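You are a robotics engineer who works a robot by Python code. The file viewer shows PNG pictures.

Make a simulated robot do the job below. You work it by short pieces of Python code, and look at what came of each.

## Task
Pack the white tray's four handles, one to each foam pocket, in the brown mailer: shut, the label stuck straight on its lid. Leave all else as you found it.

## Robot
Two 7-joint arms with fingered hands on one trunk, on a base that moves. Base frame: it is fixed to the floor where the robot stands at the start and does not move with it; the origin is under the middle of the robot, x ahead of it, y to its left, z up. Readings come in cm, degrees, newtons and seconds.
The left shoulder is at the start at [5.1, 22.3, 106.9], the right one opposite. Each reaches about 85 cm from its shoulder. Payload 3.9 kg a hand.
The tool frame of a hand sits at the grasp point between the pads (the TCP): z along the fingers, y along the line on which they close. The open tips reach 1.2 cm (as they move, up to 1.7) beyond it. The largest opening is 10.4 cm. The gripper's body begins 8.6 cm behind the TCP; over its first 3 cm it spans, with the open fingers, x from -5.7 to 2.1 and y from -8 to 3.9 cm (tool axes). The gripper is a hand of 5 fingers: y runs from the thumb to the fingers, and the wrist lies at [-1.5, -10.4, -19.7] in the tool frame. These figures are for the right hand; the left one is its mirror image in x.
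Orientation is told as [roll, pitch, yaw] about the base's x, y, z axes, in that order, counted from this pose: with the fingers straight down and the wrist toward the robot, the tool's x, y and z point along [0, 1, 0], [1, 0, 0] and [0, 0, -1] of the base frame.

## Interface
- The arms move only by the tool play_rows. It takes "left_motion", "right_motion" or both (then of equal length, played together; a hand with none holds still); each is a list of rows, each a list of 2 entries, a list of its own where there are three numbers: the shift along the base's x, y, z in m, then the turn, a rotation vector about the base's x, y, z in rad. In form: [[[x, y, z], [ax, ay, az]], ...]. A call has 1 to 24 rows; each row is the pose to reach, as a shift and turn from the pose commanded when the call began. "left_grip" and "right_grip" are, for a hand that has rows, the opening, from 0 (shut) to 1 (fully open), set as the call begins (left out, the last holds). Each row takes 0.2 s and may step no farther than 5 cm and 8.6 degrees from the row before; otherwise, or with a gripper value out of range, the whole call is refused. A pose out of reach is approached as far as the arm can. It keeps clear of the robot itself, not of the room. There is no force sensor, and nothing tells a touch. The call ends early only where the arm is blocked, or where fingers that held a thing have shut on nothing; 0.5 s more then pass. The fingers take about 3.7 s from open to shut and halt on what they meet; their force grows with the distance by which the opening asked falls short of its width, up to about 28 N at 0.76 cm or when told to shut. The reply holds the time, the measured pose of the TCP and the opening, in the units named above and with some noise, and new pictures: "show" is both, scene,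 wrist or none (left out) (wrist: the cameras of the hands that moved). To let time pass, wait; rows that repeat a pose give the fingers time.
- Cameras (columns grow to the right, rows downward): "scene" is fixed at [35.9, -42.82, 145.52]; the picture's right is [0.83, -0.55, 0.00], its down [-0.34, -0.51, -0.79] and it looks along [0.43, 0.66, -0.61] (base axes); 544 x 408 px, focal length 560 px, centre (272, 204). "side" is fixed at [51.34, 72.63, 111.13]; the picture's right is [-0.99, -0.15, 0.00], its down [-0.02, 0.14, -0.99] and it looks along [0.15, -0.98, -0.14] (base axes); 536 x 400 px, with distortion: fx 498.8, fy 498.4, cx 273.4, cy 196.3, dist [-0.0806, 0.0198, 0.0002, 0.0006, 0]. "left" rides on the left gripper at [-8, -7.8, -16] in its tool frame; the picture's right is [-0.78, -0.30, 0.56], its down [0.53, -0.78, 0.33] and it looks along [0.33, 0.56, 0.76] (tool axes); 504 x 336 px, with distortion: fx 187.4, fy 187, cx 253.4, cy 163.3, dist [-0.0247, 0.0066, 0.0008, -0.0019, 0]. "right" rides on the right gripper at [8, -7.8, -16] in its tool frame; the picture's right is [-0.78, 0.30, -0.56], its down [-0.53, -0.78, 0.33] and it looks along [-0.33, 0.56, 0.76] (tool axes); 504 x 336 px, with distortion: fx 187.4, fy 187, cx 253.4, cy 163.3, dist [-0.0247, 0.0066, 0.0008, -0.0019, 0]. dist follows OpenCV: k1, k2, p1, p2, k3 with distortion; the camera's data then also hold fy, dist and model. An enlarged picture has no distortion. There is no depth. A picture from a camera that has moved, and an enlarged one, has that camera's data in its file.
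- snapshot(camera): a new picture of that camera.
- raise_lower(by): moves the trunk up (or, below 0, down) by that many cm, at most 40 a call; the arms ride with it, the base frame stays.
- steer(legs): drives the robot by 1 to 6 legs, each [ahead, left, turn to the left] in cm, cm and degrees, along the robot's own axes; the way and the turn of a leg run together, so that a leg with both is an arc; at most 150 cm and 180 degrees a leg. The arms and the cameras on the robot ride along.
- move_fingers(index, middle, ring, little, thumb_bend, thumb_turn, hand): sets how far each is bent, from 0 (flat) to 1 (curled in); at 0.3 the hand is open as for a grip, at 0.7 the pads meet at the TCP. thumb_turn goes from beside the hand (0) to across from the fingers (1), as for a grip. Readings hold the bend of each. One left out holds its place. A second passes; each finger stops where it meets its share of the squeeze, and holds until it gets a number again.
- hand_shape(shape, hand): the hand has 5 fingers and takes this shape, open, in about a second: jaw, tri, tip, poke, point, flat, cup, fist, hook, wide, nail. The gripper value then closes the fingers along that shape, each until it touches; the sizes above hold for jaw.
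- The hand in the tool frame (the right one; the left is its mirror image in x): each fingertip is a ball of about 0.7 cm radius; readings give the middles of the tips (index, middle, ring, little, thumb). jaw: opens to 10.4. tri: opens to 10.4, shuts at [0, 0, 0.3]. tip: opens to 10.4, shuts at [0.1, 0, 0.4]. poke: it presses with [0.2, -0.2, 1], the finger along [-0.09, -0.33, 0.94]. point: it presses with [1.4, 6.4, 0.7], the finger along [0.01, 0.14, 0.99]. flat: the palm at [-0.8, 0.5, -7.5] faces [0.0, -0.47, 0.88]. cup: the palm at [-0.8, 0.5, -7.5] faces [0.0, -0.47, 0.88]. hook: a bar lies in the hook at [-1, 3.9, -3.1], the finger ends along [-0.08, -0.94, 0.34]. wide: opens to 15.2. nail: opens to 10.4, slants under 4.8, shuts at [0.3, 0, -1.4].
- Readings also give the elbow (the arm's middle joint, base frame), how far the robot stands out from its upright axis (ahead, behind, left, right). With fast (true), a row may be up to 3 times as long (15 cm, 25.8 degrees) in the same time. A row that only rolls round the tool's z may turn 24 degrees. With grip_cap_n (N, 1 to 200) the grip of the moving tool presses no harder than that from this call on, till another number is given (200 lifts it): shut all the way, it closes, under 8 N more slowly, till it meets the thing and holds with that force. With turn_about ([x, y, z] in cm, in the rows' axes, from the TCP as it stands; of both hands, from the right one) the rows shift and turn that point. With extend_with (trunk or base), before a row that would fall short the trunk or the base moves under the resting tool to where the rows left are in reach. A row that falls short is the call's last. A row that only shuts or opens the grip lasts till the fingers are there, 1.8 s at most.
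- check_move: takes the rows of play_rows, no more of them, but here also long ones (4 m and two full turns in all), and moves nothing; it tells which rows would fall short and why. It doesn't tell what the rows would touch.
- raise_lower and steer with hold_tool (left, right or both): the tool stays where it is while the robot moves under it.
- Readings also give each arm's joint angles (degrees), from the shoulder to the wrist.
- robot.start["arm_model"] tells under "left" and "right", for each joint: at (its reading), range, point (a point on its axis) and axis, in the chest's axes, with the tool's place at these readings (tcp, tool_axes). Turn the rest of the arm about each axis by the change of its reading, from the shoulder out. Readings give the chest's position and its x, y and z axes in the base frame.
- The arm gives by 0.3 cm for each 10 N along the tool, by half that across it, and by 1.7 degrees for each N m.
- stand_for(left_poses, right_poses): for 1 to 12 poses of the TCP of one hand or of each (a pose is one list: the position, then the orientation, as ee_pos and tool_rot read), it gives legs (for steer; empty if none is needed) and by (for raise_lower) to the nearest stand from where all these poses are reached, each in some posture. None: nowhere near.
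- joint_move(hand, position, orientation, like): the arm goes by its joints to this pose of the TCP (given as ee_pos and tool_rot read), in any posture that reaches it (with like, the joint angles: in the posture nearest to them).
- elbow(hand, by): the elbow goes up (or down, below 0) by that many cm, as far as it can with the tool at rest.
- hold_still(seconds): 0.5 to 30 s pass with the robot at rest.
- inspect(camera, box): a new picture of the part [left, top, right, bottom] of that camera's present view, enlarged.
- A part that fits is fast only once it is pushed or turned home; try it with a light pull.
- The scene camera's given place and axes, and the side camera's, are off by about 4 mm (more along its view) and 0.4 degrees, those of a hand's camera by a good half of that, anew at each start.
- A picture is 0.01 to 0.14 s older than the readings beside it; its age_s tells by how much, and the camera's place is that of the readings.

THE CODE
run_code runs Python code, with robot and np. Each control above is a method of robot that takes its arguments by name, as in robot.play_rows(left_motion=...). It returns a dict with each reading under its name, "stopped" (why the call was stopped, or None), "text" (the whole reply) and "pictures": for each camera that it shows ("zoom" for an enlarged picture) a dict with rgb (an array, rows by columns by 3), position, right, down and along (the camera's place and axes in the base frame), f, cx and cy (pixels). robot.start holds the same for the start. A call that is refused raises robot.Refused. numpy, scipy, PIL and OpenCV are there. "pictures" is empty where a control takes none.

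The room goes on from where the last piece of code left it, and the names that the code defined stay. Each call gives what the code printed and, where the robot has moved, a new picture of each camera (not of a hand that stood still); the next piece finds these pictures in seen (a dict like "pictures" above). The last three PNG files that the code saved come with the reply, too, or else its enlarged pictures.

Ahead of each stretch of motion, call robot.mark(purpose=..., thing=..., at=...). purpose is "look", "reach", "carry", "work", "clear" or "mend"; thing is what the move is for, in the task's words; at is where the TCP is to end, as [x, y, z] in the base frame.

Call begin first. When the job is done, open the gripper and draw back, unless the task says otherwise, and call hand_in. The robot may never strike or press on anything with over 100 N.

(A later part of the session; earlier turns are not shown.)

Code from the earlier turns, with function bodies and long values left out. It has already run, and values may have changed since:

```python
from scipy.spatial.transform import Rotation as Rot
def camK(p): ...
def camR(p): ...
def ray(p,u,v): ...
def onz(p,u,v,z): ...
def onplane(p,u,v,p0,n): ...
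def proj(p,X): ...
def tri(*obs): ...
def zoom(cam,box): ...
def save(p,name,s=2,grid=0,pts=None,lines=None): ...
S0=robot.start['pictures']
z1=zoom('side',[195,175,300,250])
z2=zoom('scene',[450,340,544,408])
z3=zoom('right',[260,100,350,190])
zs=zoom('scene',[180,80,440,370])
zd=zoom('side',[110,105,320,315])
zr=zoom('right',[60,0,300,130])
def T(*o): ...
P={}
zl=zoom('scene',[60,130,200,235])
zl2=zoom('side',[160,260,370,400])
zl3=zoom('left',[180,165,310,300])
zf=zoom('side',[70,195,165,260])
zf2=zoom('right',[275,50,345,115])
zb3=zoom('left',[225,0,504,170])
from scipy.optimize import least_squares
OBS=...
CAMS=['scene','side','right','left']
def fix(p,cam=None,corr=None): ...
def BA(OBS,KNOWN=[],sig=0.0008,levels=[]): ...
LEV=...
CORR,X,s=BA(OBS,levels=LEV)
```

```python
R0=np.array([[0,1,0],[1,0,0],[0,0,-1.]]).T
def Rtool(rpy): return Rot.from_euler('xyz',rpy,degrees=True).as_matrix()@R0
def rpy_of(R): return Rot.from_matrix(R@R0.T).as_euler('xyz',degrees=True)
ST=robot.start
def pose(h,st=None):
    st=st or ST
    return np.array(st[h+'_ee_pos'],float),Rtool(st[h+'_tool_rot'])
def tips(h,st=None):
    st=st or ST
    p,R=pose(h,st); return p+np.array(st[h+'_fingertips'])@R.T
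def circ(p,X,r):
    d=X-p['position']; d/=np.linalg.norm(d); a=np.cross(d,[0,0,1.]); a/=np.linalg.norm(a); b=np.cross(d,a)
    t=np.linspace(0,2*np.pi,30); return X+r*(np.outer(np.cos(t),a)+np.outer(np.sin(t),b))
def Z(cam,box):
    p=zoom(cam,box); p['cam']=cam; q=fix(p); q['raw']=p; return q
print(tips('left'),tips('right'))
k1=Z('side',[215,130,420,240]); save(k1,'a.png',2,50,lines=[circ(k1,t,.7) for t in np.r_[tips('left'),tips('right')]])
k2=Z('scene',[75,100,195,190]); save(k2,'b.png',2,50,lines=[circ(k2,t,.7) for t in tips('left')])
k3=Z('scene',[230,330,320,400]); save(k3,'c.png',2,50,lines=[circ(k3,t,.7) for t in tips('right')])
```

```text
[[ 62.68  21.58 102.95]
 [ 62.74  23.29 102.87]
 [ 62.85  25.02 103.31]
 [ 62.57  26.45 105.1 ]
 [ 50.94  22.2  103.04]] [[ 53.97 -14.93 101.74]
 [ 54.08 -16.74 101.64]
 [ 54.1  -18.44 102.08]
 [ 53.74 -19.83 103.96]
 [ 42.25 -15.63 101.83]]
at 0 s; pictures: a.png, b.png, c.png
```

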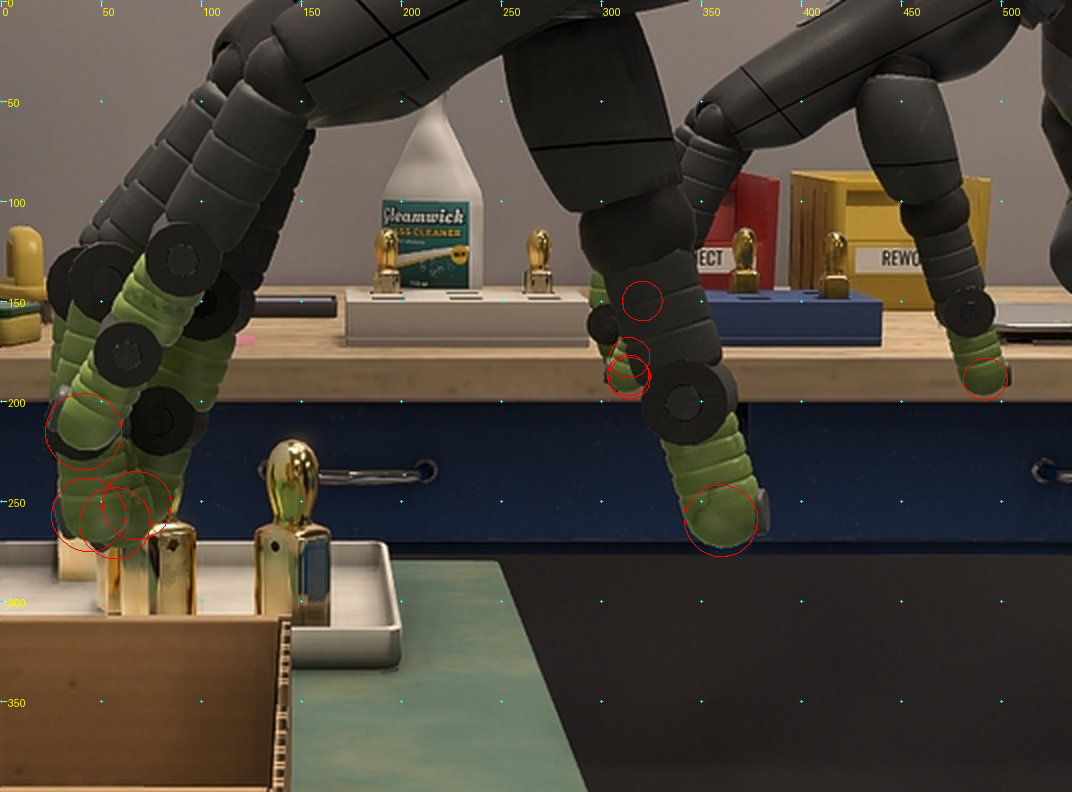

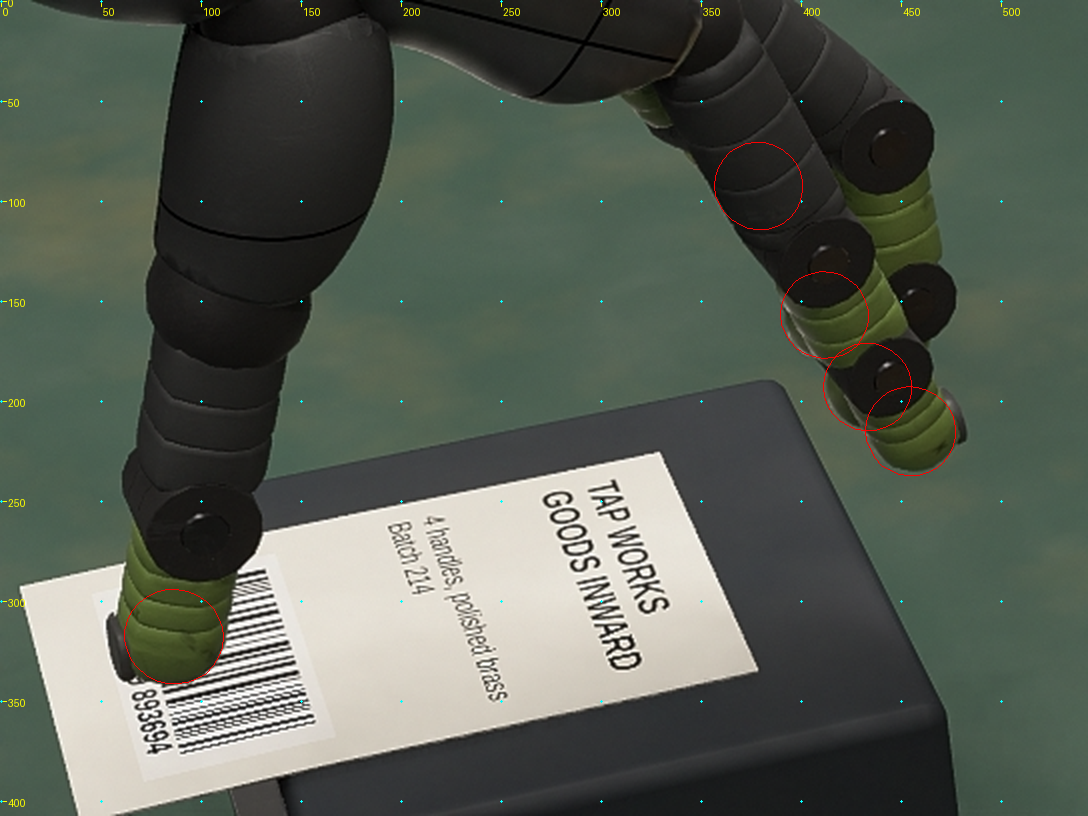

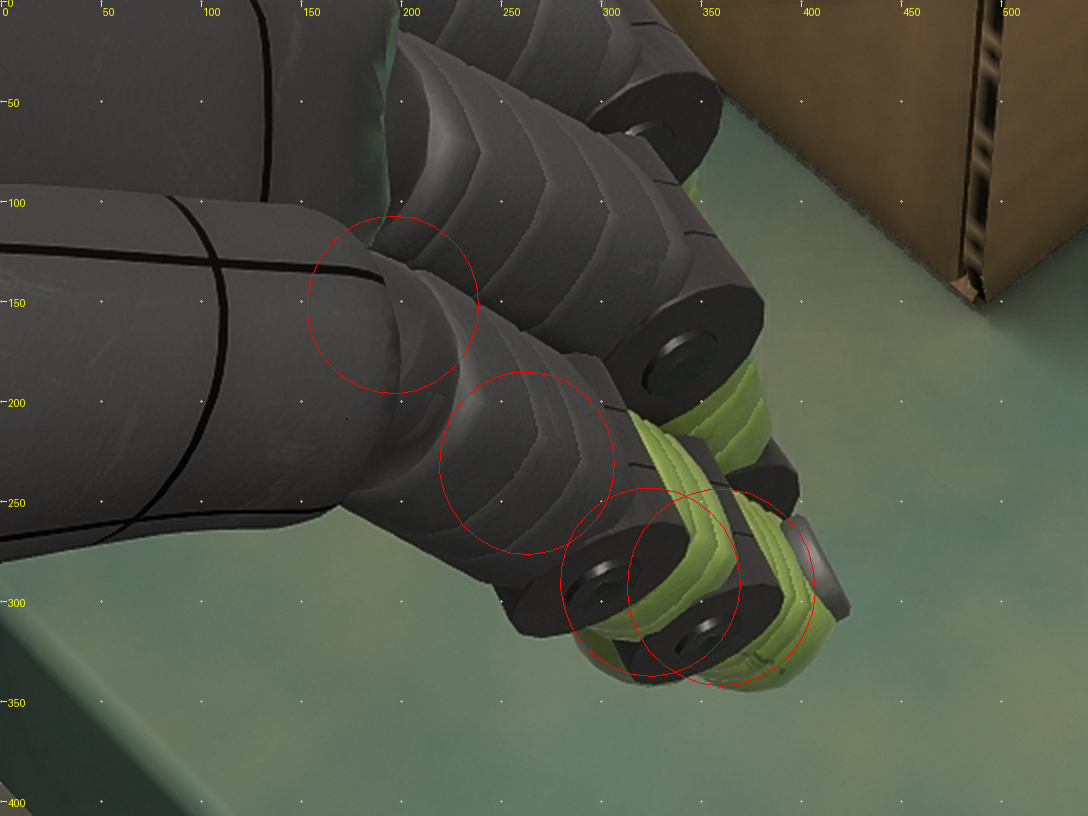

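```python
TZ=88.2
r0=fix(S0['right'],'right'); l0=fix(S0['left'],'left'); s0=fix(S0['scene'],'scene'); d0=fix(S0['side'],'side')
print('edge',onz(fix(zr),0/2,507/2,TZ),onz(fix(zr),385/2,664/2,TZ),onz(fix(zd),897/2,420/2,TZ),onz(fix(zd),1010/2,720/2,TZ),onz(s0,0,150,TZ),onz(s0,215,46,TZ))
for uv in [(0,276),(55,270),(85,282),(105,305),(109,325)]:
    print([onz(r0,*uv,z) for z in (0,15,25)])
print('tray corner',T((fix(z2),762,388),(fix(z3),417,92)))
print('tray NL',T((fix(z1),985,568),(fix(z3),368,555)))
def Rg(yaw,lean):  # right hand: closing line at yaw; lean about tool y
    return Rtool([0,0,yaw])@Rot.from_euler('y',-lean,degrees=True).as_matrix()
for yaw,lean in [(96,0),(96,20),(96,35),(6,0)]:
    R=Rg(yaw,lean)
    r=robot.stand_for(right_poses=[[102.7,-29.6,89.5]+list(rpy_of(R))])
    print(yaw,lean,R[:,2],rpy_of(R),r['text'])
a=Z('right',[0,80,280,336]); save(a,'a.png',2,50)
b=Z('left',[260,150,504,336]); save(b,'b.png',2,50)
save(d0,'c.png',2,50)
```

```text
edge [51.78  7.3  88.2 ] [53.75 -3.73 88.2 ] [ 61.4  -53.86  88.2 ] [52.22  6.56 88.2 ] [43.4  61.25 88.2 ] [102.65  83.85  88.2 ]
[array([18.54, 19.55,  0.  ]), array([21.35, 16.07, 15.  ]), array([23.22, 13.75, 25.  ])]
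[array([24.52,  6.52,  0.  ]), array([26.56,  4.7 , 15.  ]), array([27.93,  3.49, 25.  ])]
[array([23.6 , -5.63,  0.  ]), array([25.77, -5.9 , 15.  ]), array([27.21, -6.07, 25.  ])]
[array([ 18.14, -17.74,   0.  ]), array([ 21.  , -16.46,  15.  ]), array([ 22.9 , -15.61,  25.  ])]
[array([ 12.28, -23.5 ,   0.  ]), array([ 15.88, -21.49,  15.  ]), array([ 18.29, -20.15,  25.  ])]
tray corner (array([ 82.56, -25.63,  90.02]), [0.02, 0.02])
tray NL (array([ 63.33, -28.42,  90.03]), [0.07, 0.07])
96 0 [ 0.  0. -1.] [ 0.  0. 96.] legs: [[30.0, -30.0, 0.0], [0.0, 0.0, 60.0]]
by: 0.0
96 20 [ 0.34  0.04 -0.94] [-20.   0.  96.] legs: [[30.0, -30.0, 0.0], [0.0, 0.0, 30.0]]
by: -10.0
96 35 [ 0.57  0.06 -0.82] [-35.   0.  96.] legs: [[30.0, -30.0, 0.0], [0.0, 0.0, 15.0]]
by: -10.0
6 0 [ 0.  0. -1.] [0. 0. 6.] legs: [[30.0, -30.0, 0.0], [0.0, 0.0, 30.0]]
by: 0.0
at 0 s; pictures: scene, side, a.png, b.png, c.png
```

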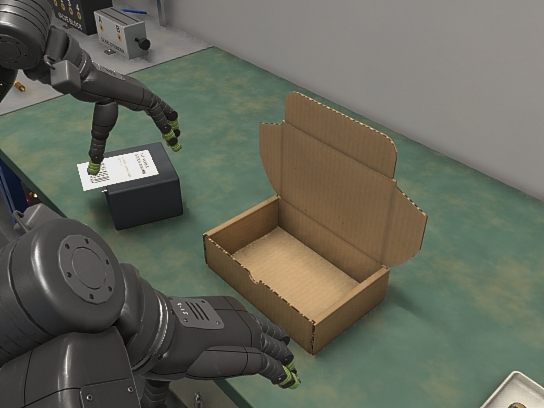

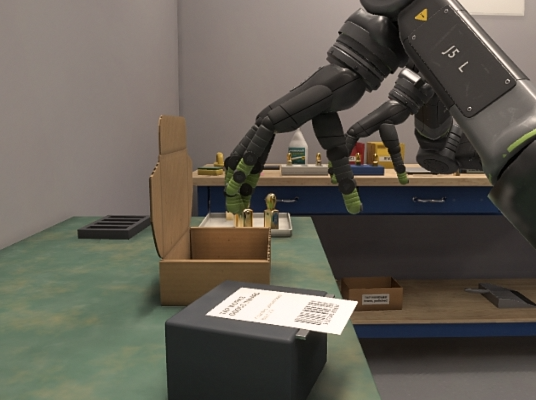

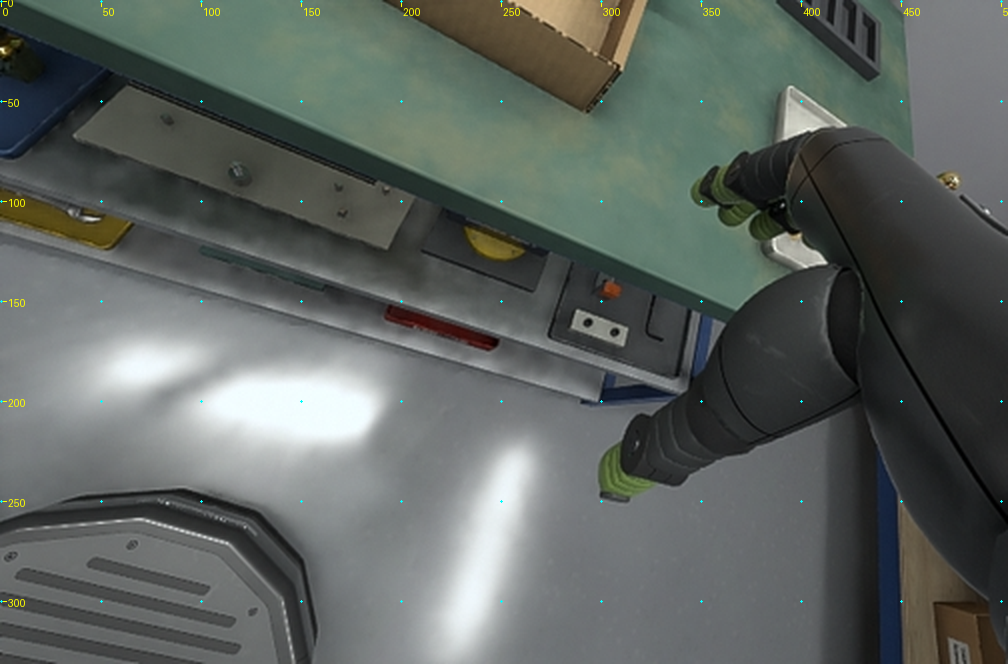

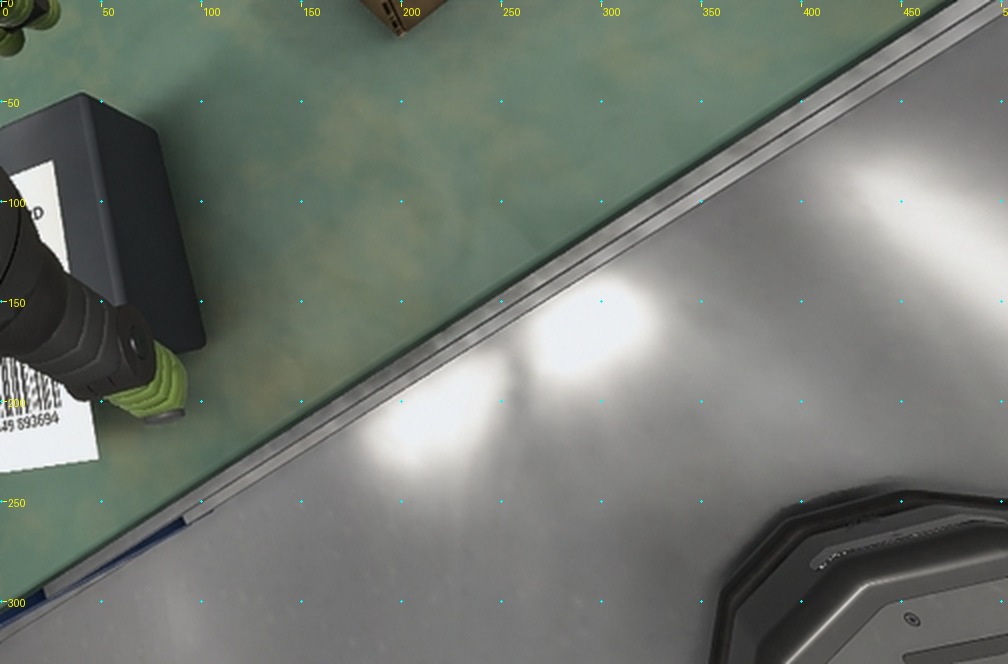

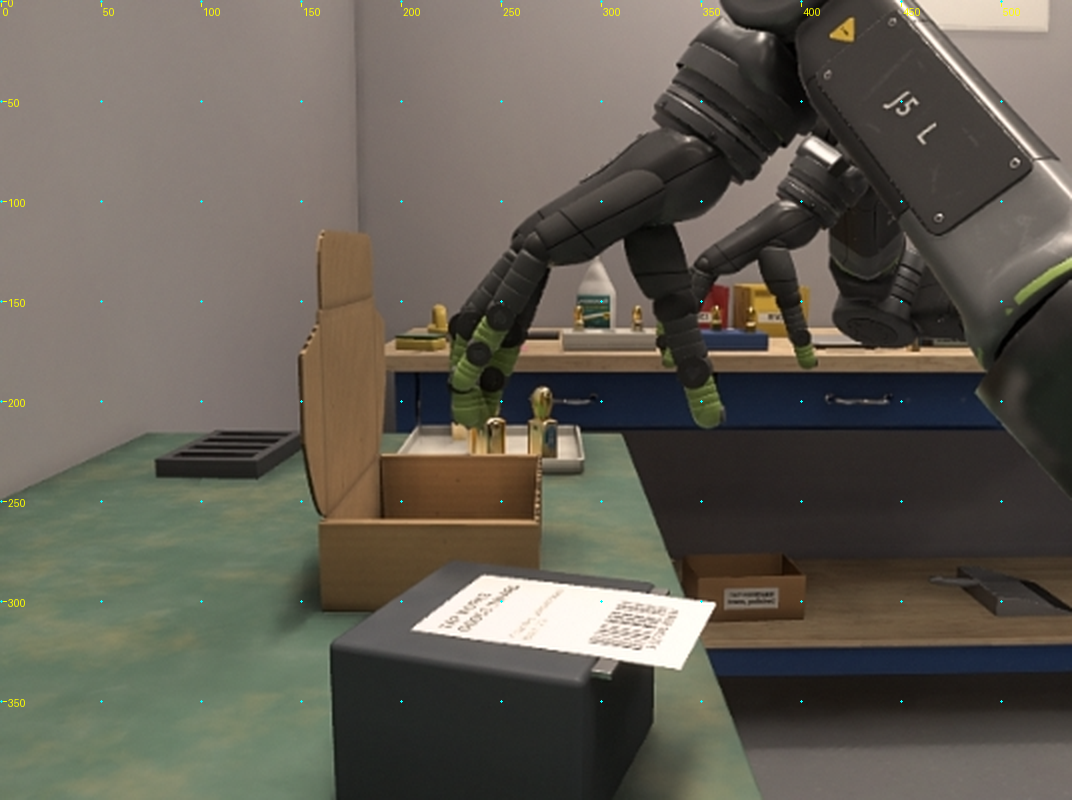

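```python
AM=robot.start['arm_model']
TH=np.radians(8.85); A_=np.array([np.cos(TH),np.sin(TH),0]); B_=np.array([-np.sin(TH),np.cos(TH),0]); Z_=np.array([0,0,1.])
MT=np.array([A_,B_,Z_]).T
def W(a,b,z): return MT@np.array([a,b,z],float)
def ab(X): return np.array(X)@MT
def rodr(k,t):
    K=np.array([[0,-k[2],k[1]],[k[2],0,-k[0]],[-k[1],k[0],0]]); return np.eye(3)+np.sin(t)*K+(1-np.cos(t))*K@K
def fk(h,q):
    m=AM[h]; R=np.eye(3); t=np.zeros(3); pts=[];axs=[]
    for i in range(7):
        p=np.array(m['point'][i]); k=np.array(m['axis'][i]); k=k/np.linalg.norm(k)
        pts.append(R@p+t); axs.append(R@k)
        Ri=rodr(k,np.radians(q[i]-m['at'][i])); t=t+R@(p-Ri@p); R=R@Ri
    return R@np.array(m['tcp'])+t, R@np.array(m['tool_axes']).T, np.array(pts), np.array(axs)
def chest(st=None):
    st=st or ST
    return np.array(st['chest position']),np.array(st['chest axes']).T
def ik(h,p,R,ch,q0=None,elbz=None,wq=0.002):
    cp,cR=ch; pt=cR.T@(np.array(p)-cp); Rt=cR.T@R
    rg=np.array(AM[h]['range']); q0=np.array(q0 if q0 is not None else ST[h+'_joint angles'],float)
    def res(q):
        t,Rr,pts,_=fk(h,q)
        r=list(t-pt)+list(Rot.from_matrix(Rr@Rt.T).as_rotvec()*30)+list((q-q0)*wq)
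        if elbz is not None: r.append(0.05*((cp+cR@pts[3])[2]-elbz))
        return np.array(r)
    s=least_squares(res,np.clip(q0,rg[:,0]+1,rg[:,1]-1),bounds=(rg[:,0],rg[:,1]))
    pts=fk(h,s.x)[2]
    return s.x,np.linalg.norm(s.fun[:6]),cp+pts@cR.T
def chest_at(a,b,head,dz=0,st=None):
    st=st or ST
    cp,cR=chest(st); x,y,h=st['robot x, y, heading']
    Rz=Rot.from_euler('z',head-h,degrees=True).as_matrix()
    return W(a,b,dz)+Rz@(cp-[x,y,0]), Rz@cR
print('max reach',max(np.linalg.norm(np.diff(fk('right',[90,40,-55,e,0,0,0])[2][[1,5]],axis=0)) for e in range(2,40)))
q=fix(zf2)
o,d=ray(q,410/2,198/2); Xp=X['p1FR']; tt=np.dot(Xp[:2]-o[:2],d[:2])/np.dot(d[:2],d[:2]); print('pocket floor',o+tt*d)
fc=(X['fNLt']+X['fFRt'])/2; print(fc,ab(fc))
for (a,b,hd) in [(21,-20,30),(21,-25,30),(21,-25,40),(21,-30,40),(21,-30,50)]:
  for lean in (10,20):
    q,e,pts=ik('right',[fc[0],fc[1],90],Rg(96,lean),chest_at(a,b,hd,8),elbz=112)
    print(a,b,hd,lean,q.round(0),round(e,2),ab(pts[3]))
print('knob other bench',[T((fix(z3),880,365),(k1,u,240)) for u in (387,540,745)])
```

```text
max reach 63.11454611332361
pocket floor [106.58 -24.54  88.91]
[102.75 -29.64  90.18] [ 96.96 -45.09  90.18]
21 -20 30 10 [  91.   39. -147.    2. -164.  -85. -112.] 3.28 [ 65.02 -47.73 109.76]
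21 -20 30 20 [  91.   39. -147.    2. -164.  -80. -118.] 3.04 [ 65.07 -47.67 109.91]
21 -25 30 10 [  91.   34. -147.    2. -164.  -83. -109.] 3.6 [ 65.6  -50.36 109.69]
21 -25 30 20 [  91.   34. -147.    2. -164.  -78. -115.] 4.07 [ 65.64 -50.25 109.78]
21 -25 40 10 [ -57.  128.    5.   46. -164.  -62. -114.] 0.03 [ 66.82 -53.02 121.68]
21 -25 40 20 [ -46.  125.    1.   61. -164.  -46. -124.] 0.03 [ 64.89 -55.77 124.15]
21 -30 40 10 [ -56.  132.    6.   51. -164.  -56. -111.] 0.03 [ 67.23 -56.11 122.8 ]
21 -30 40 20 [ 121.   70. -147.   89. -134.    2. -172.] 12.3 [ 62.78 -66.24 118.01]
21 -30 50 10 [ -39.  121.  -11.   60. -164.  -53. -115.] 0.04 [ 68.23 -55.75 124.71]
21 -30 50 20 [ -27.  118.  -18.   72. -164.  -39. -125.] 0.04 [ 66.35 -58.42 126.16]
knob other bench [(array([ 63.89, -29.36, 105.23]), [0.26, 0.26]), (array([ 58.19, -24.64, 106.78]), [1.13, 1.13]), (array([ 51.39, -18.81, 108.65]), [2.76, 2.76])]
at 0 s; pictures: none, as the robot has not moved
```

```python
def wrap(a): return (np.array(a)+180)%360-180
def ikfree(h,p,R,ch,elbz,q0=None):
    cp,cR=ch; pt=cR.T@(np.array(p)-cp); Rt=cR.T@R
    q0=np.array(q0 if q0 is not None else [85,36,-39,90,40,-80,50],float)
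    def res(q):
        t,Rr,pts,_=fk(h,q)
        return np.r_[t-pt,Rot.from_matrix(Rr@Rt.T).as_rotvec()*30,0.05*((cp+cR@pts[3])[2]-elbz),(q-q0)*1e-4]
    lo=np.array([-66,-23,-147,2,-400,-179,-400]);hi=np.array([170,147,147,144,400,179,400])
    s=least_squares(res,q0,bounds=(lo,hi)); q=s.x.copy(); q[4:]=wrap(q[4:])
    return q,np.linalg.norm(s.fun[:6]),cp+fk(h,q)[2]@cR.T
def flip(q): 
    q=q.copy(); q[4]=wrap(q[4]+180); q[5]*=-1; q[6]=wrap(q[6]+180); return q
def show(name,h,p,R,ch,zs_=(95,105,115)):
    for ez in zs_:
        q,e,pts=ikfree(h,p,R,ch,ez)
        print(name,q.round(0),flip(q)[4:].round(0),round(e,2),'elb',ab(pts[3]).round(0))
for (a,b,hd) in [(21,-25,40),(21,-35,35)]:
    show('foam %s'%((a,b,hd),),'right',[fc[0],fc[1],90],Rg(96,12),chest_at(a,b,hd,8),(105,112,118))
ch=chest_at(10,-10,8.85,10)
show('foamplace','right',W(69.6,-8.7,90.3),Rg(99,12),ch)
show('foamabove','right',W(66,-8.7,100),Rg(99,12),ch)
show('hplace','right',W(71,-8.7,91),Rg(99,40),ch)
for y in (60,99,140): show('hpick%d'%y,'right',W(66,-45,92),Rg(y,50),ch)
```

```text
foam (21, -25, 40) [ 59.  58. -20.  50.  87. -84. -83.] [-93.  84.  97.] 0.0 elb [ 64. -57. 105.]
foam (21, -25, 40) [ 84.  68. -79.  50. 123. -68. -88.] [-57.  68.  92.] 0.0 elb [ 64. -60. 112.]
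foam (21, -25, 40) [ 115.   65. -136.   50.  156.  -59.  -99.] [-24.  59.  81.] 0.0 elb [ 65. -58. 118.]
foam (21, -35, 35) [ 70.  45. -35.  51.  84. -78. -73.] [-96.  78. 107.] 0.0 elb [ 65. -63. 105.]
foam (21, -35, 35) [ 90.  53. -85.  51. 119. -62. -77.] [-61.  62. 103.] 0.0 elb [ 65. -66. 112.]
foam (21, -35, 35) [ 109.   49. -128.   51.  153.  -52.  -89.] [-27.  52.  91.] 0.0 elb [ 66. -64. 118.]
foamplace [ 56. -11.  -9.  70.  33. -97. -69.] [-147.   97.  111.] 0.01 elb [ 40. -26.  97.]
foamplace [ 75.  16. -61.  70.  80. -67. -50.] [-100.   67.  130.] 0.0 elb [ 45. -39. 105.]
foamplace [ 95.  19. -98.  70. 111. -46. -53.] [-69.  46. 127.] 0.0 elb [ 47. -41. 115.]
foamabove [  61.  -12.   -9.   83.   35. -110.  -59.] [-145.  110.  121.] 0.01 elb [ 42. -25.  99.]
foamabove [ 74.  14. -46.  83.  72. -85. -40.] [-108.   85.  140.] 0.0 elb [ 45. -38. 105.]
foamabove [ 94.  24. -79.  83.  96. -62. -38.] [-84.  62. 142.] 0.0 elb [ 46. -44. 115.]
hplace [ 53.  12. -40.  91.  44. -64. -59.] [-136.   64.  121.] 0.0 elb [ 39. -38.  95.]
hplace [ 74.  26. -74.  91.  56. -44. -38.] [-124.   44.  142.] 0.0 elb [ 43. -45. 105.]
hplace [  96.   26. -104.   91.   59.  -27.  -19.] [-121.   27.  161.] 0.0 elb [ 45. -45. 115.]
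hpick60 [ 22.  46.  -9. 116.  31. -58. -40.] [-149.   58.  140.] 0.0 elb [ 22. -55.  95.]
hpick60 [ 37.  66. -38. 116.  28. -46. -15.] [-152.   46.  165.] 0.0 elb [ 24. -62. 105.]
hpick60 [  91.   73. -103.  116.   18.  -38.   14.] [-162.   38. -166.] 0.0 elb [ 26. -63. 115.]
hpick99 [  24.   44.    4.   97.   84.  -68. -105.] [-96.  68.  75.] 0.0 elb [ 24. -55.  95.]
hpick99 [  31.   67.  -24.   97.  106.  -44. -108.] [-74.  44.  72.] 0.0 elb [ 22. -62. 105.]
hpick99 [  88.   77.  -97.   97.  139.  -26. -127.] [-41.  26.  53.] 0.0 elb [ 24. -64. 115.]
hpick140 [  54.   25.   22.   59.   65. -124. -149.] [-115.  124.   31.] 0.01 elb [ 38. -46.  98.]
hpick140 [  59.   53.  -38.   59.  120.  -93. -151.] [-60.  93.  29.] 0.0 elb [ 32. -58. 105.]
hpick140 [  94.   59. -106.   59.  160.  -79. -168.] [-20.  79.  12.] 0.0 elb [ 33. -59. 115.]
at 0 s; pictures: none, as the robot has not moved
```

```python
def upd(r):
    global ST
    ST=dict(ST); ST.update({k:v for k,v in r.items() if k!='pictures'})
    if r.get('stopped'): print('STOPPED:',r['stopped'])
    return r
def state(hs=('left','right')):
    for h in hs:
        print(h,'tcp',ST[h+'_ee_pos'],'ab',ab(ST[h+'_ee_pos']),'rot',ST[h+'_tool_rot'],'open',ST[h+'_opening'],'q',ST[h+'_joint angles'],'elbow ab',ab(ST[h+'_elbow']))
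    print('t',ST['time_s'],'base',ST['robot x, y, heading'],'chest',ST['chest position'],ST['chest axes'][0])
robot.mark(purpose='reach',thing='foam',at=[float(fc[0]),float(fc[1]),90.0])
r=upd(robot.raise_lower(by=10)); print(r['text'])
h1=Z('side',[205,178,295,245]); save(h1,'a.png',2,50)
for p,y in [([40,-48,110],56),([44,-40,114],56),([46,-34,116],56)]:
    q,e,pts=ikfree('right',p,Rg(y,12),chest(),112)
    q0=np.array(ST['right_joint angles']); cp,cR=chest()
    path=np.array([cp+cR@fk('right',q0+(q-q0)*t)[0] for t in np.linspace(0,1,9)])
    d=path[-1]-path[0]; d/=np.linalg.norm(d)
    print(p,q.round(0),e); print(path.round(0).tolist(), np.linalg.norm(np.cross(path-path[0],d),axis=1).max())
```

```text
time_s: 1.8
left_ee_pos: [56.91, 21.99, 113.06]
left_tool_rot: [0.1, -0.3, 0.0]
left_opening: 10.37
left_shape: jaw
left_bend: [0.3, 0.3, 0.3, 0.3, 0.3, 0.97]
left_fingertips: [[-0.61, 5.83, 0.3], [1.1, 5.89, 0.38], [2.83, 6.0, -0.06], [4.26, 5.72, -1.85], [0.03, -5.91, 0.23]]
left_joint angles: [75.4, 28.5, -31.6, 92.0, 42.2, -108.9, 30.2]
left_elbow: [30.54, 36.76, 110.85]
right_ee_pos: [48.11, -15.73, 111.77]
right_tool_rot: [0.0, -0.2, -0.1]
right_opening: 10.36
right_shape: jaw
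right_bend: [0.3, 0.3, 0.3, 0.3, 0.3, 0.97]
right_fingertips: [[0.7, 5.83, 0.29], [-1.11, 5.94, 0.39], [-2.81, 5.96, -0.05], [-4.2, 5.6, -1.93], [-0.02, -5.89, 0.22]]
right_joint angles: [94.6, 42.5, -65.6, 112.6, -113.5, 98.6, -117.2]
right_elbow: [27.36, -43.08, 119.48]
trunk travel left (down, up): [-29.1, 10.0]
robot x, y, heading: [-0.07, -0.21, 0.0]
stands out: [64.5, 37.2, 44.8, 50.4]
chest position: [-1.7, 0.04, 117.57]
chest axes: [[0.9992, 0.0, -0.0404], [0.0, 1.0, 0.0001], [0.0404, -0.0001, 0.9992]]
[40, -48, 110] [ 31.  77.   7.  94. 101. -94. -49.] 1.1342312737306667e-05
[[48.0, -16.0, 112.0], [44.0, -7.0, 115.0], [42.0, -5.0, 128.0], [46.0, -14.0, 140.0], [54.0, -31.0, 144.0], [59.0, -46.0, 137.0], [58.0, -54.0, 124.0], [51.0, -53.0, 113.0], [40.0, -48.0, 110.0]] 33.96731968285132
[44, -40, 114] [  62.   65.  -16.   96.   93. -100.  -35.] 3.740807828342289e-06
[[48.0, -16.0, 112.0], [44.0, -6.0, 116.0], [41.0, -2.0, 129.0], [44.0, -9.0, 143.0], [51.0, -22.0, 149.0], [59.0, -36.0, 144.0], [61.0, -43.0, 132.0], [55.0, -43.0, 120.0], [44.0, -40.0, 114.0]] 37.073355143791346
[46, -34, 116] [  70.   55.  -20.   98.   87. -104.  -26.] 2.6298068189347946e-06
[[48.0, -16.0, 112.0], [43.0, -5.0, 117.0], [40.0, -0.0, 130.0], [42.0, -6.0, 145.0], [50.0, -18.0, 152.0], [58.0, -30.0, 147.0], [61.0, -36.0, 135.0], [57.0, -36.0, 123.0], [46.0, -34.0, 116.0]] 38.341127091715244
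at 2 s; pictures: scene, right, left, side, a.png
```

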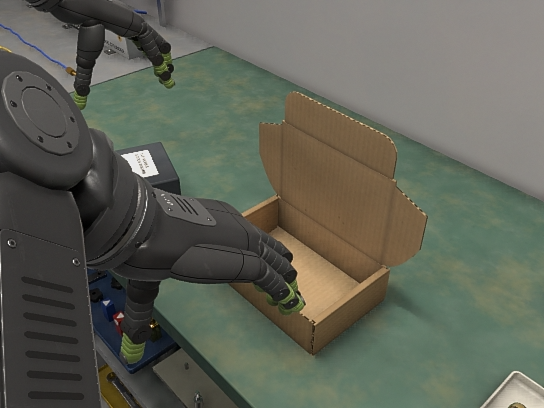

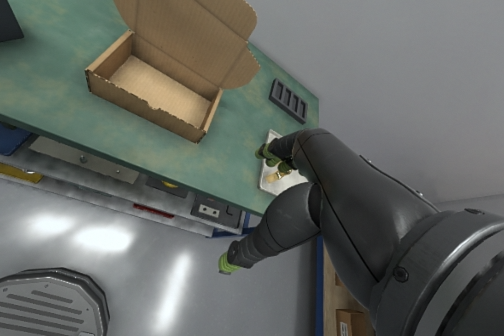

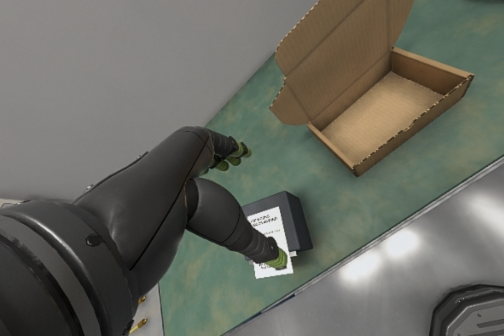

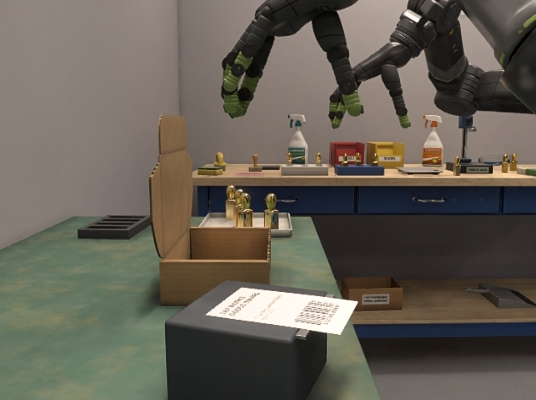

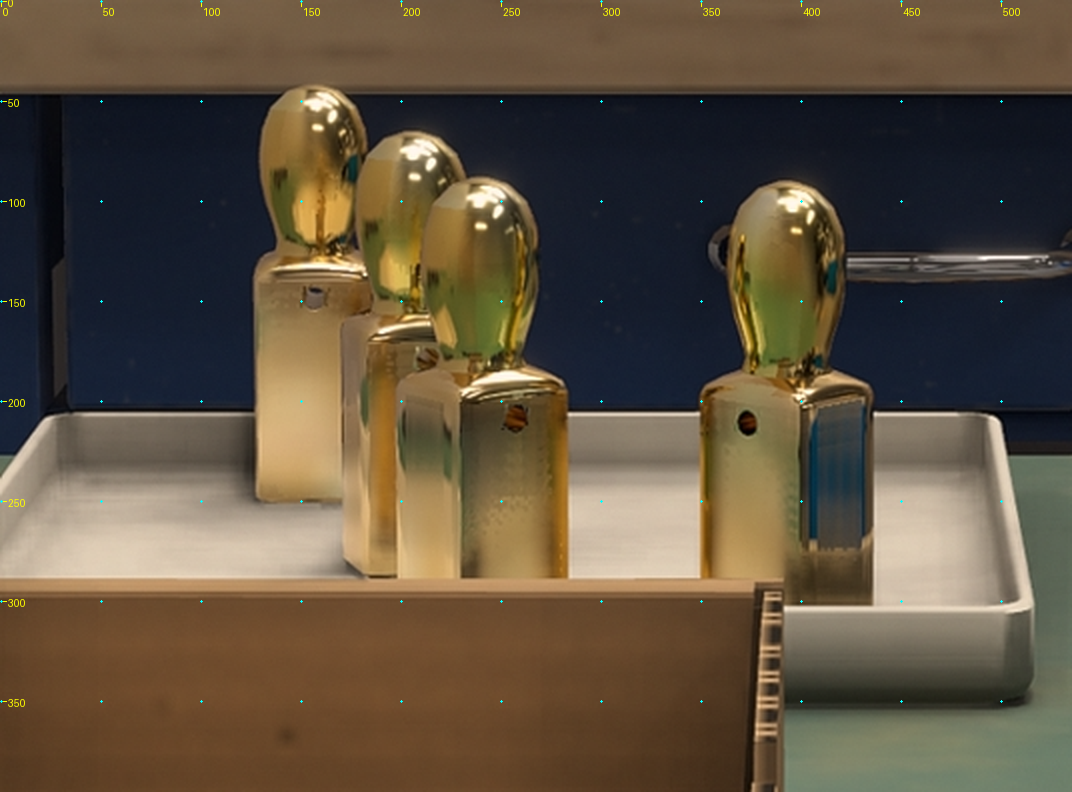

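```python
for (a,b,hd) in [(22,-25,40),(22,-25,45)]:
    show('foam %s'%((a,b,hd),),'right',[fc[0],fc[1],90],Rg(96,12),chest_at(a,b,hd,0),(108,114))
q,e,pts=ikfree('right',[44,-46,108],Rg(56,20),chest(),112); print(q,e,pts[3])
try:
    r=upd(robot.joint_move(hand='right',position=[44,-46,108],orientation=[float(v) for v in rpy_of(Rg(56,20))],like=[float(v) for v in q]))
    state()
except robot.Refused as e: print('refused',e)
```

```text
foam (22, -25, 40) [ 58.  55. -29.  41.  89. -80. -88.] [-91.  80.  92.] 0.0 elb [ 64. -56. 108.]
foam (22, -25, 40) [ 80.  62. -85.  41. 128. -66. -93.] [-52.  66.  87.] 0.0 elb [ 64. -58. 114.]
foam (22, -25, 45) [ 48.  64. -23.  48.  95. -78. -86.] [-85.  78.  94.] 0.0 elb [ 64. -58. 108.]
foam (22, -25, 45) [ 74.  72. -79.  48. 127. -65. -91.] [-53.  65.  89.] 0.0 elb [ 64. -59. 114.]
[ 32.51  76.89  -1.51  98.3   96.09 -81.38 -50.09] 1.0283362078183558e-05 [  7.56 -54.17 112.  ]
left tcp [56.75, 21.94, 113.29] ab [ 59.45  12.95 113.29] rot [0.1, -0.2, 0.0] open 10.37 q [75.3, 28.6, -31.6, 91.9, 42.3, -108.8, 30.1] elbow ab [ 36.18  31.8  110.91]
right tcp [43.96, -46.13, 108.05] ab [ 36.34 -52.34 108.05] rot [-19.7, 0.0, 56.0] open 10.37 q [31.7, 76.8, -0.6, 98.7, 96.0, -81.6, -49.7] elbow ab [ -1.06 -54.71 111.98]
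t 8.6 base [-0.07, -0.21, 0.0] chest [-1.74, -0.2, 117.74] [0.9993, 0.0, -0.0383]
at 9 s; pictures: scene, right, side
```

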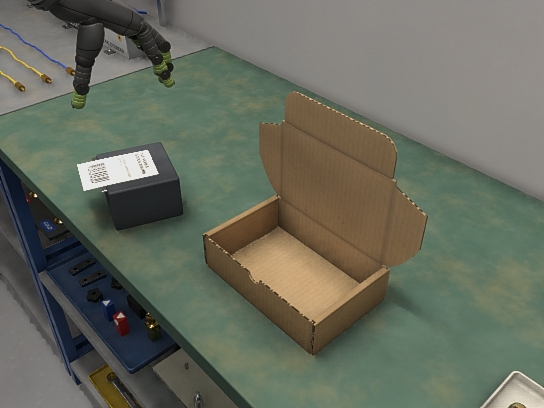

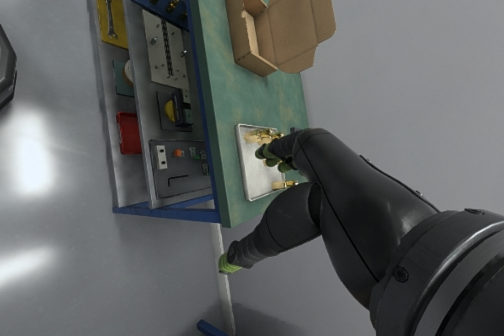

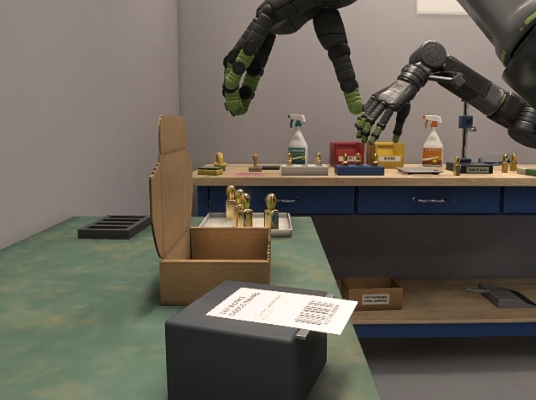

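```python
t1=Z('right',[220,110,320,210]); save(t1,'a.png',2,50)
r=upd(robot.hand_shape(shape='tri',hand='right')); print(r['right_bend'],r['right_fingertips'],r['right_opening'])
t1b=Z('right',[220,110,320,210])
def leg_to(a,b,head):
    x,y,h=ST['robot x, y, heading']; d=W(a,b,0)[:2]-[x,y]; th=np.radians(head-h)
    ang=-(np.radians(h)+th/2); c,s=np.cos(ang),np.sin(ang)
    v=np.array([c*d[0]-s*d[1],s*d[0]+c*d[1]])/np.sinc(th/2/np.pi)
    return [float(v[0]),float(v[1]),float(head-h)]
L=leg_to(21.5,-25,43); print(L)
r=upd(robot.steer(legs=[L])); state(); print(ab(list(ST['robot x, y, heading'][:2])+[0]))
```

```text
[0.31, 0.3, 0.92, 0.92, 0.3, 0.97] [[0.81, 5.76, 0.28], [-0.88, 5.94, 0.39], [-2.49, -0.75, -5.06], [-3.71, -0.95, -5.56], [-0.02, -5.89, 0.22]] 10.2
[16.01862482860484, -29.622106863271863, 43.0]
left tcp [52.06, 33.3, 113.2] ab [ 56.56  24.89 113.2 ] rot [0.2, 0.0, 42.9] open 10.37 q [75.4, 28.5, -31.6, 91.9, 42.2, -108.8, 30.1] elbow ab [ 26.38  22.9  110.78]
right tcp [88.87, -25.22, 108.05] ab [ 83.93 -38.59 108.05] rot [-19.7, -0.1, 98.8] open 10.2 q [31.7, 76.7, -0.6, 98.6, 96.0, -81.6, -49.7] elbow ab [ 58.15 -65.71 112.12]
t 12.3 base [25.04, -21.43, 42.9] chest [23.92, -22.69, 117.67] [0.7331, 0.679, -0.0388]
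[ 21.44 -25.03   0.  ]
at 12 s; pictures: scene, right, left, side, a.png
```

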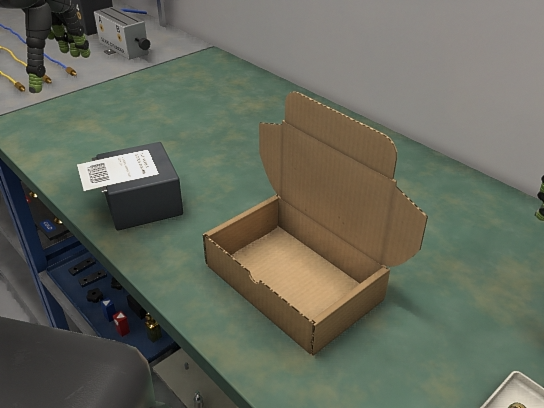

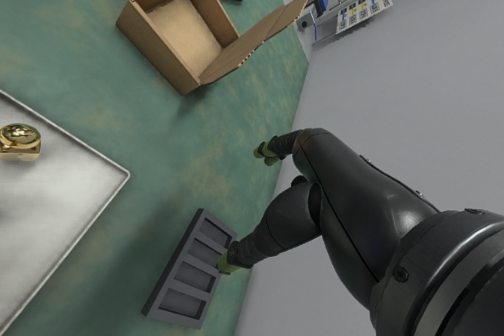

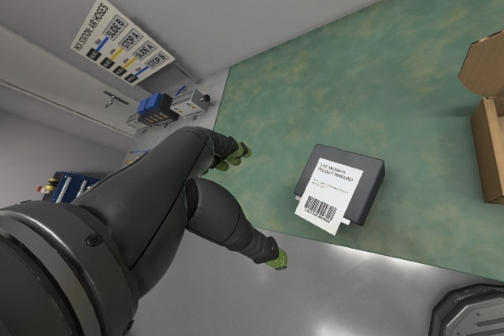

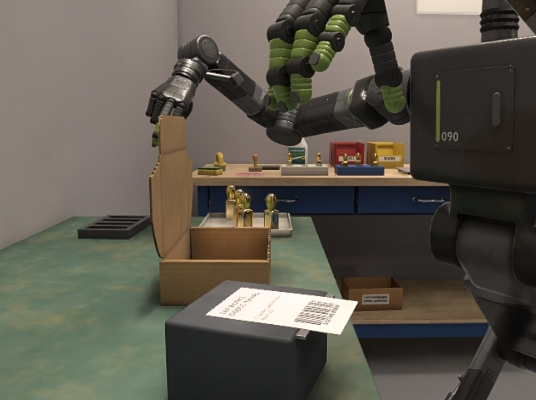

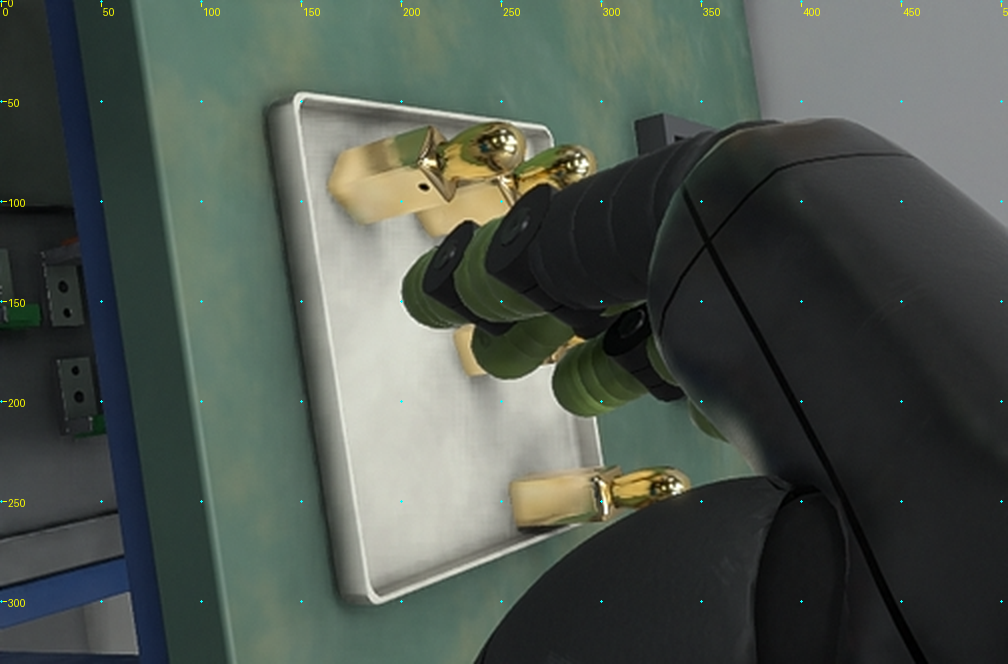

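```python
f1=Z('right',[120,195,270,336]); save(f1,'a.png',2,50,pts=[X[k] for k in X if k[0] in 'fp' and not k.startswith('flap')])
f2=Z('right',[100,0,320,110]); save(f2,'b.png',2,50,pts=[X[k] for k in ['FRt','BRt','FRb','flapR','lidR','BLt']])
f3=Z('right',[0,105,70,175]); save(f3,'c.png',2,50)
lb1=Z('left',[280,135,400,245])
```

```text
at 12 s; pictures: a.png, b.png, c.png
```

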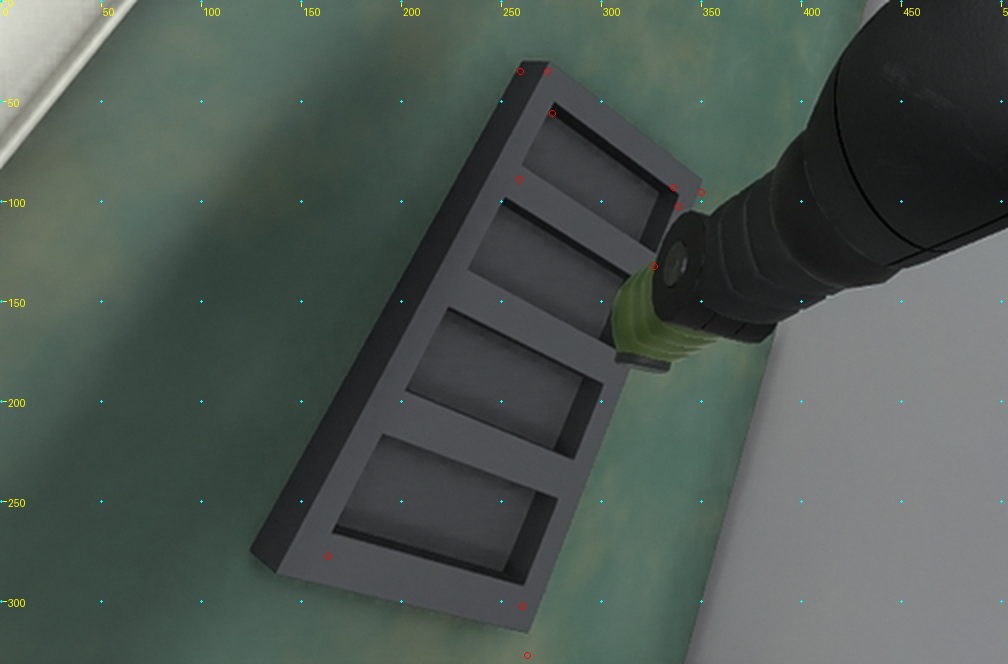

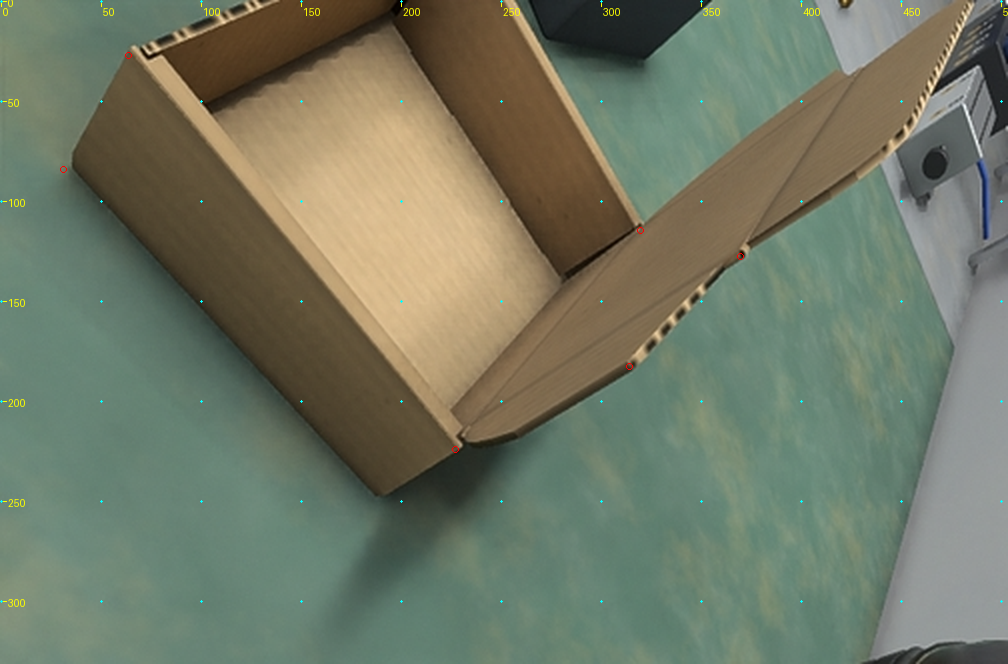

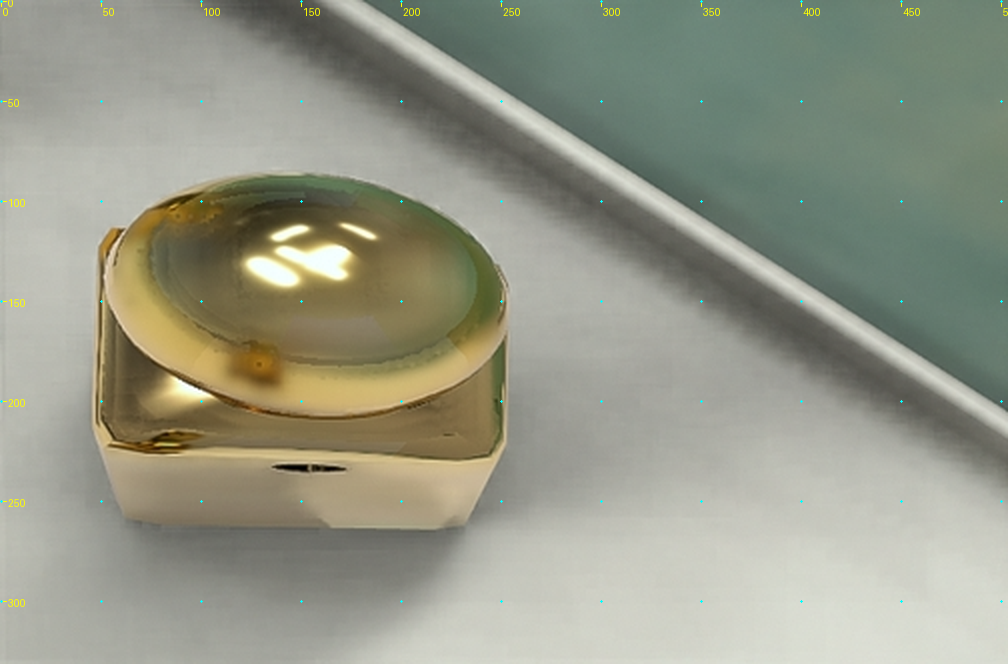

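```python
def add(n,p,u,v): OBS.setdefault(n,[]).append((p.get('raw',p),u,v))
for n,u,v in [('fNLt',549,61),('fNLb',522,61),('fFLt',703,182),('fFRt',528,633),('p1NL',555,101),('p1NR',522,164),('p1FL',679,195),('p1FR',655,252),('p4NR',332,533),('p4FR',524,585),('fNRt',276,573),('fNRb',249,551)]: add(n,f1,u,v)
add('fNRt',zf2,688,588); add('fNRb',zf2,640,619)
for n,u,v in [('FRt',133,46),('FRb',71,163),('BRt',462,446),('BLt',641,225),('flapR',631,365),('lidR',743,250)]: add(n,f2,u,v)
tl=tips('left',robot.start); tr_=tips('right',robot.start)
KN=[(tl[4],k1['raw'],721,513,.1),(tr_[4],k1['raw'],985,375,.1),(tl[4],k2['raw'],172,634,.1),(tl[0],k2['raw'],912,428,.1),(tl[3],k1['raw'],88,420,.15)]
LEV[3].append('fNRt'); LEV[1].append('fNRb')
CORR,X,s=BA(OBS,KN,levels=LEV)
for c in CAMS: print(c,CORR[c][:3],np.degrees(CORR[c][3:]))
for k,v in X.items(): print(k,v,ab(v))
print(np.sqrt(np.mean(s.fun**2)), np.abs(s.fun).max())
g=fix(f1['raw']); zt=X['fNLt'][2]
pk={'p2NL':(505,197),'p2NR':(468,269),'p3NL':(448,307),'p3NR':(405,390),'p3FL':(603,384),'p3FR':(574,459),'p4NL':(383,434),'p4FL':(558,498),'p4NR':(332,533),'p4FR':(524,585),'p1NL':(555,101),'p1NR':(522,164),'NL':(549,61),'FL':(703,182),'FR':(528,633),'NR':(276,573)}
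pk={k:onz(g,u/2,v/2,zt) for k,(u,v) in pk.items()}
for k,v in pk.items(): print(k,v)
o,d=ray(g,555/2,449/2); Xp=pk['p3FR']; tt=np.dot(Xp[:2]-o[:2],d[:2])/np.dot(d[:2],d[:2]); print('pocket floor',o+tt*d)
save(t1b,'a.png',2,50)
```

```text
scene [ 0.19 -0.14  0.15] [ 0.01  0.34 -0.01]
side [ 0.17 -0.06  0.3 ] [ 0.21 -0.12 -0.08]
right [-0.23 -0.07  0.48] [ 0.1  -0.06 -0.08]
left [0.01 0.12 0.16] [0.11 0.17 0.47]
FLt [61.22 11.91 94.17] [62.32  2.35 94.17]
FRt [64.55 -9.67 94.18] [ 62.29 -19.49  94.18]
BRt [78.36 -7.51 94.15] [ 76.28 -19.48  94.15]
BLt [74.97 14.02 94.15] [76.23  2.32 94.15]
FLb [61.36 11.85 88.21] [62.45  2.27 88.21]
FRb [64.55 -9.57 88.22] [ 62.31 -19.38  88.22]
lidL [ 75.12  12.78 107.55] [ 76.19   1.07 107.55]
lidR [ 78.02  -6.36 107.57] [ 76.12 -18.28 107.57]
flapL [ 74.43  17.47 105.17] [ 76.23   5.81 105.17]
flapR [ 78.81 -11.12 105.14] [ 76.16 -23.11 105.14]
inBL [74.7  13.01 88.65] [75.81  1.36 88.65]
notchL [62.83  2.22 94.07] [62.42 -7.47 94.07]
notchR [63.13  0.03 94.09] [62.39 -9.68 94.09]
LA [62.9  34.25 95.67] [67.42 24.16 95.67]
LB [61.5  26.8  95.66] [64.89 17.02 95.66]
LC [50.34 28.98 95.63] [54.2  20.89 95.63]
LD [51.75 36.44 95.64] [56.74 28.04 95.64]
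fNLt [ 95.92 -21.28  90.11] [ 91.51 -35.78  90.11]
fFLt [106.86 -20.18  90.12] [102.48 -36.38  90.12]
fFRt [108.6  -37.11  90.12] [101.6  -53.38  90.12]
fNLb [ 95.97 -21.28  88.21] [ 91.55 -35.79  88.21]
fFLb [106.82 -20.14  88.2 ] [102.45 -36.33  88.2 ]
p1FL [105.83 -21.48  90.12] [101.26 -37.5   90.12]
p1FR [106.06 -24.13  90.11] [101.08 -40.15  90.11]
p1NR [ 97.47 -25.06  90.12] [ 92.46 -39.76  90.12]
p1NL [ 97.16 -22.36  90.15] [ 92.56 -37.05  90.15]
p4FR [107.34 -36.    90.12] [100.52 -52.09  90.12]
p4NR [ 98.74 -36.95  90.13] [ 91.88 -51.71  90.13]
tblcorner [122.03 -44.15  88.19] [113.79 -62.4   88.19]
fNRt [ 97.74 -38.26  90.12] [ 90.69 -52.84  90.12]
fNRb [ 97.76 -38.27  88.2 ] [ 90.71 -52.86  88.2 ]
0.5179049238339711 2.9044247580129676
p2NL [ 97.62 -26.35  90.11]
p2NR [ 97.91 -29.01  90.11]
p3NL [ 98.03 -30.33  90.11]
p3NR [ 98.31 -32.98  90.11]
p3FL [106.63 -29.39  90.11]
p3FR [106.95 -32.03  90.11]
p4NL [ 98.47 -34.27  90.11]
p4FL [107.06 -33.32  90.11]
p4NR [ 98.75 -36.95  90.11]
p4FR [107.36 -35.99  90.11]
p1NL [ 97.21 -22.33  90.11]
p1NR [ 97.48 -25.03  90.11]
NL [ 95.91 -21.31  90.11]
FL [106.91 -20.17  90.11]
FR [108.59 -37.1   90.11]
NR [ 97.75 -38.26  90.11]
pocket floor [106.94 -31.98  88.89]
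at 12 s; pictures: a.png
```

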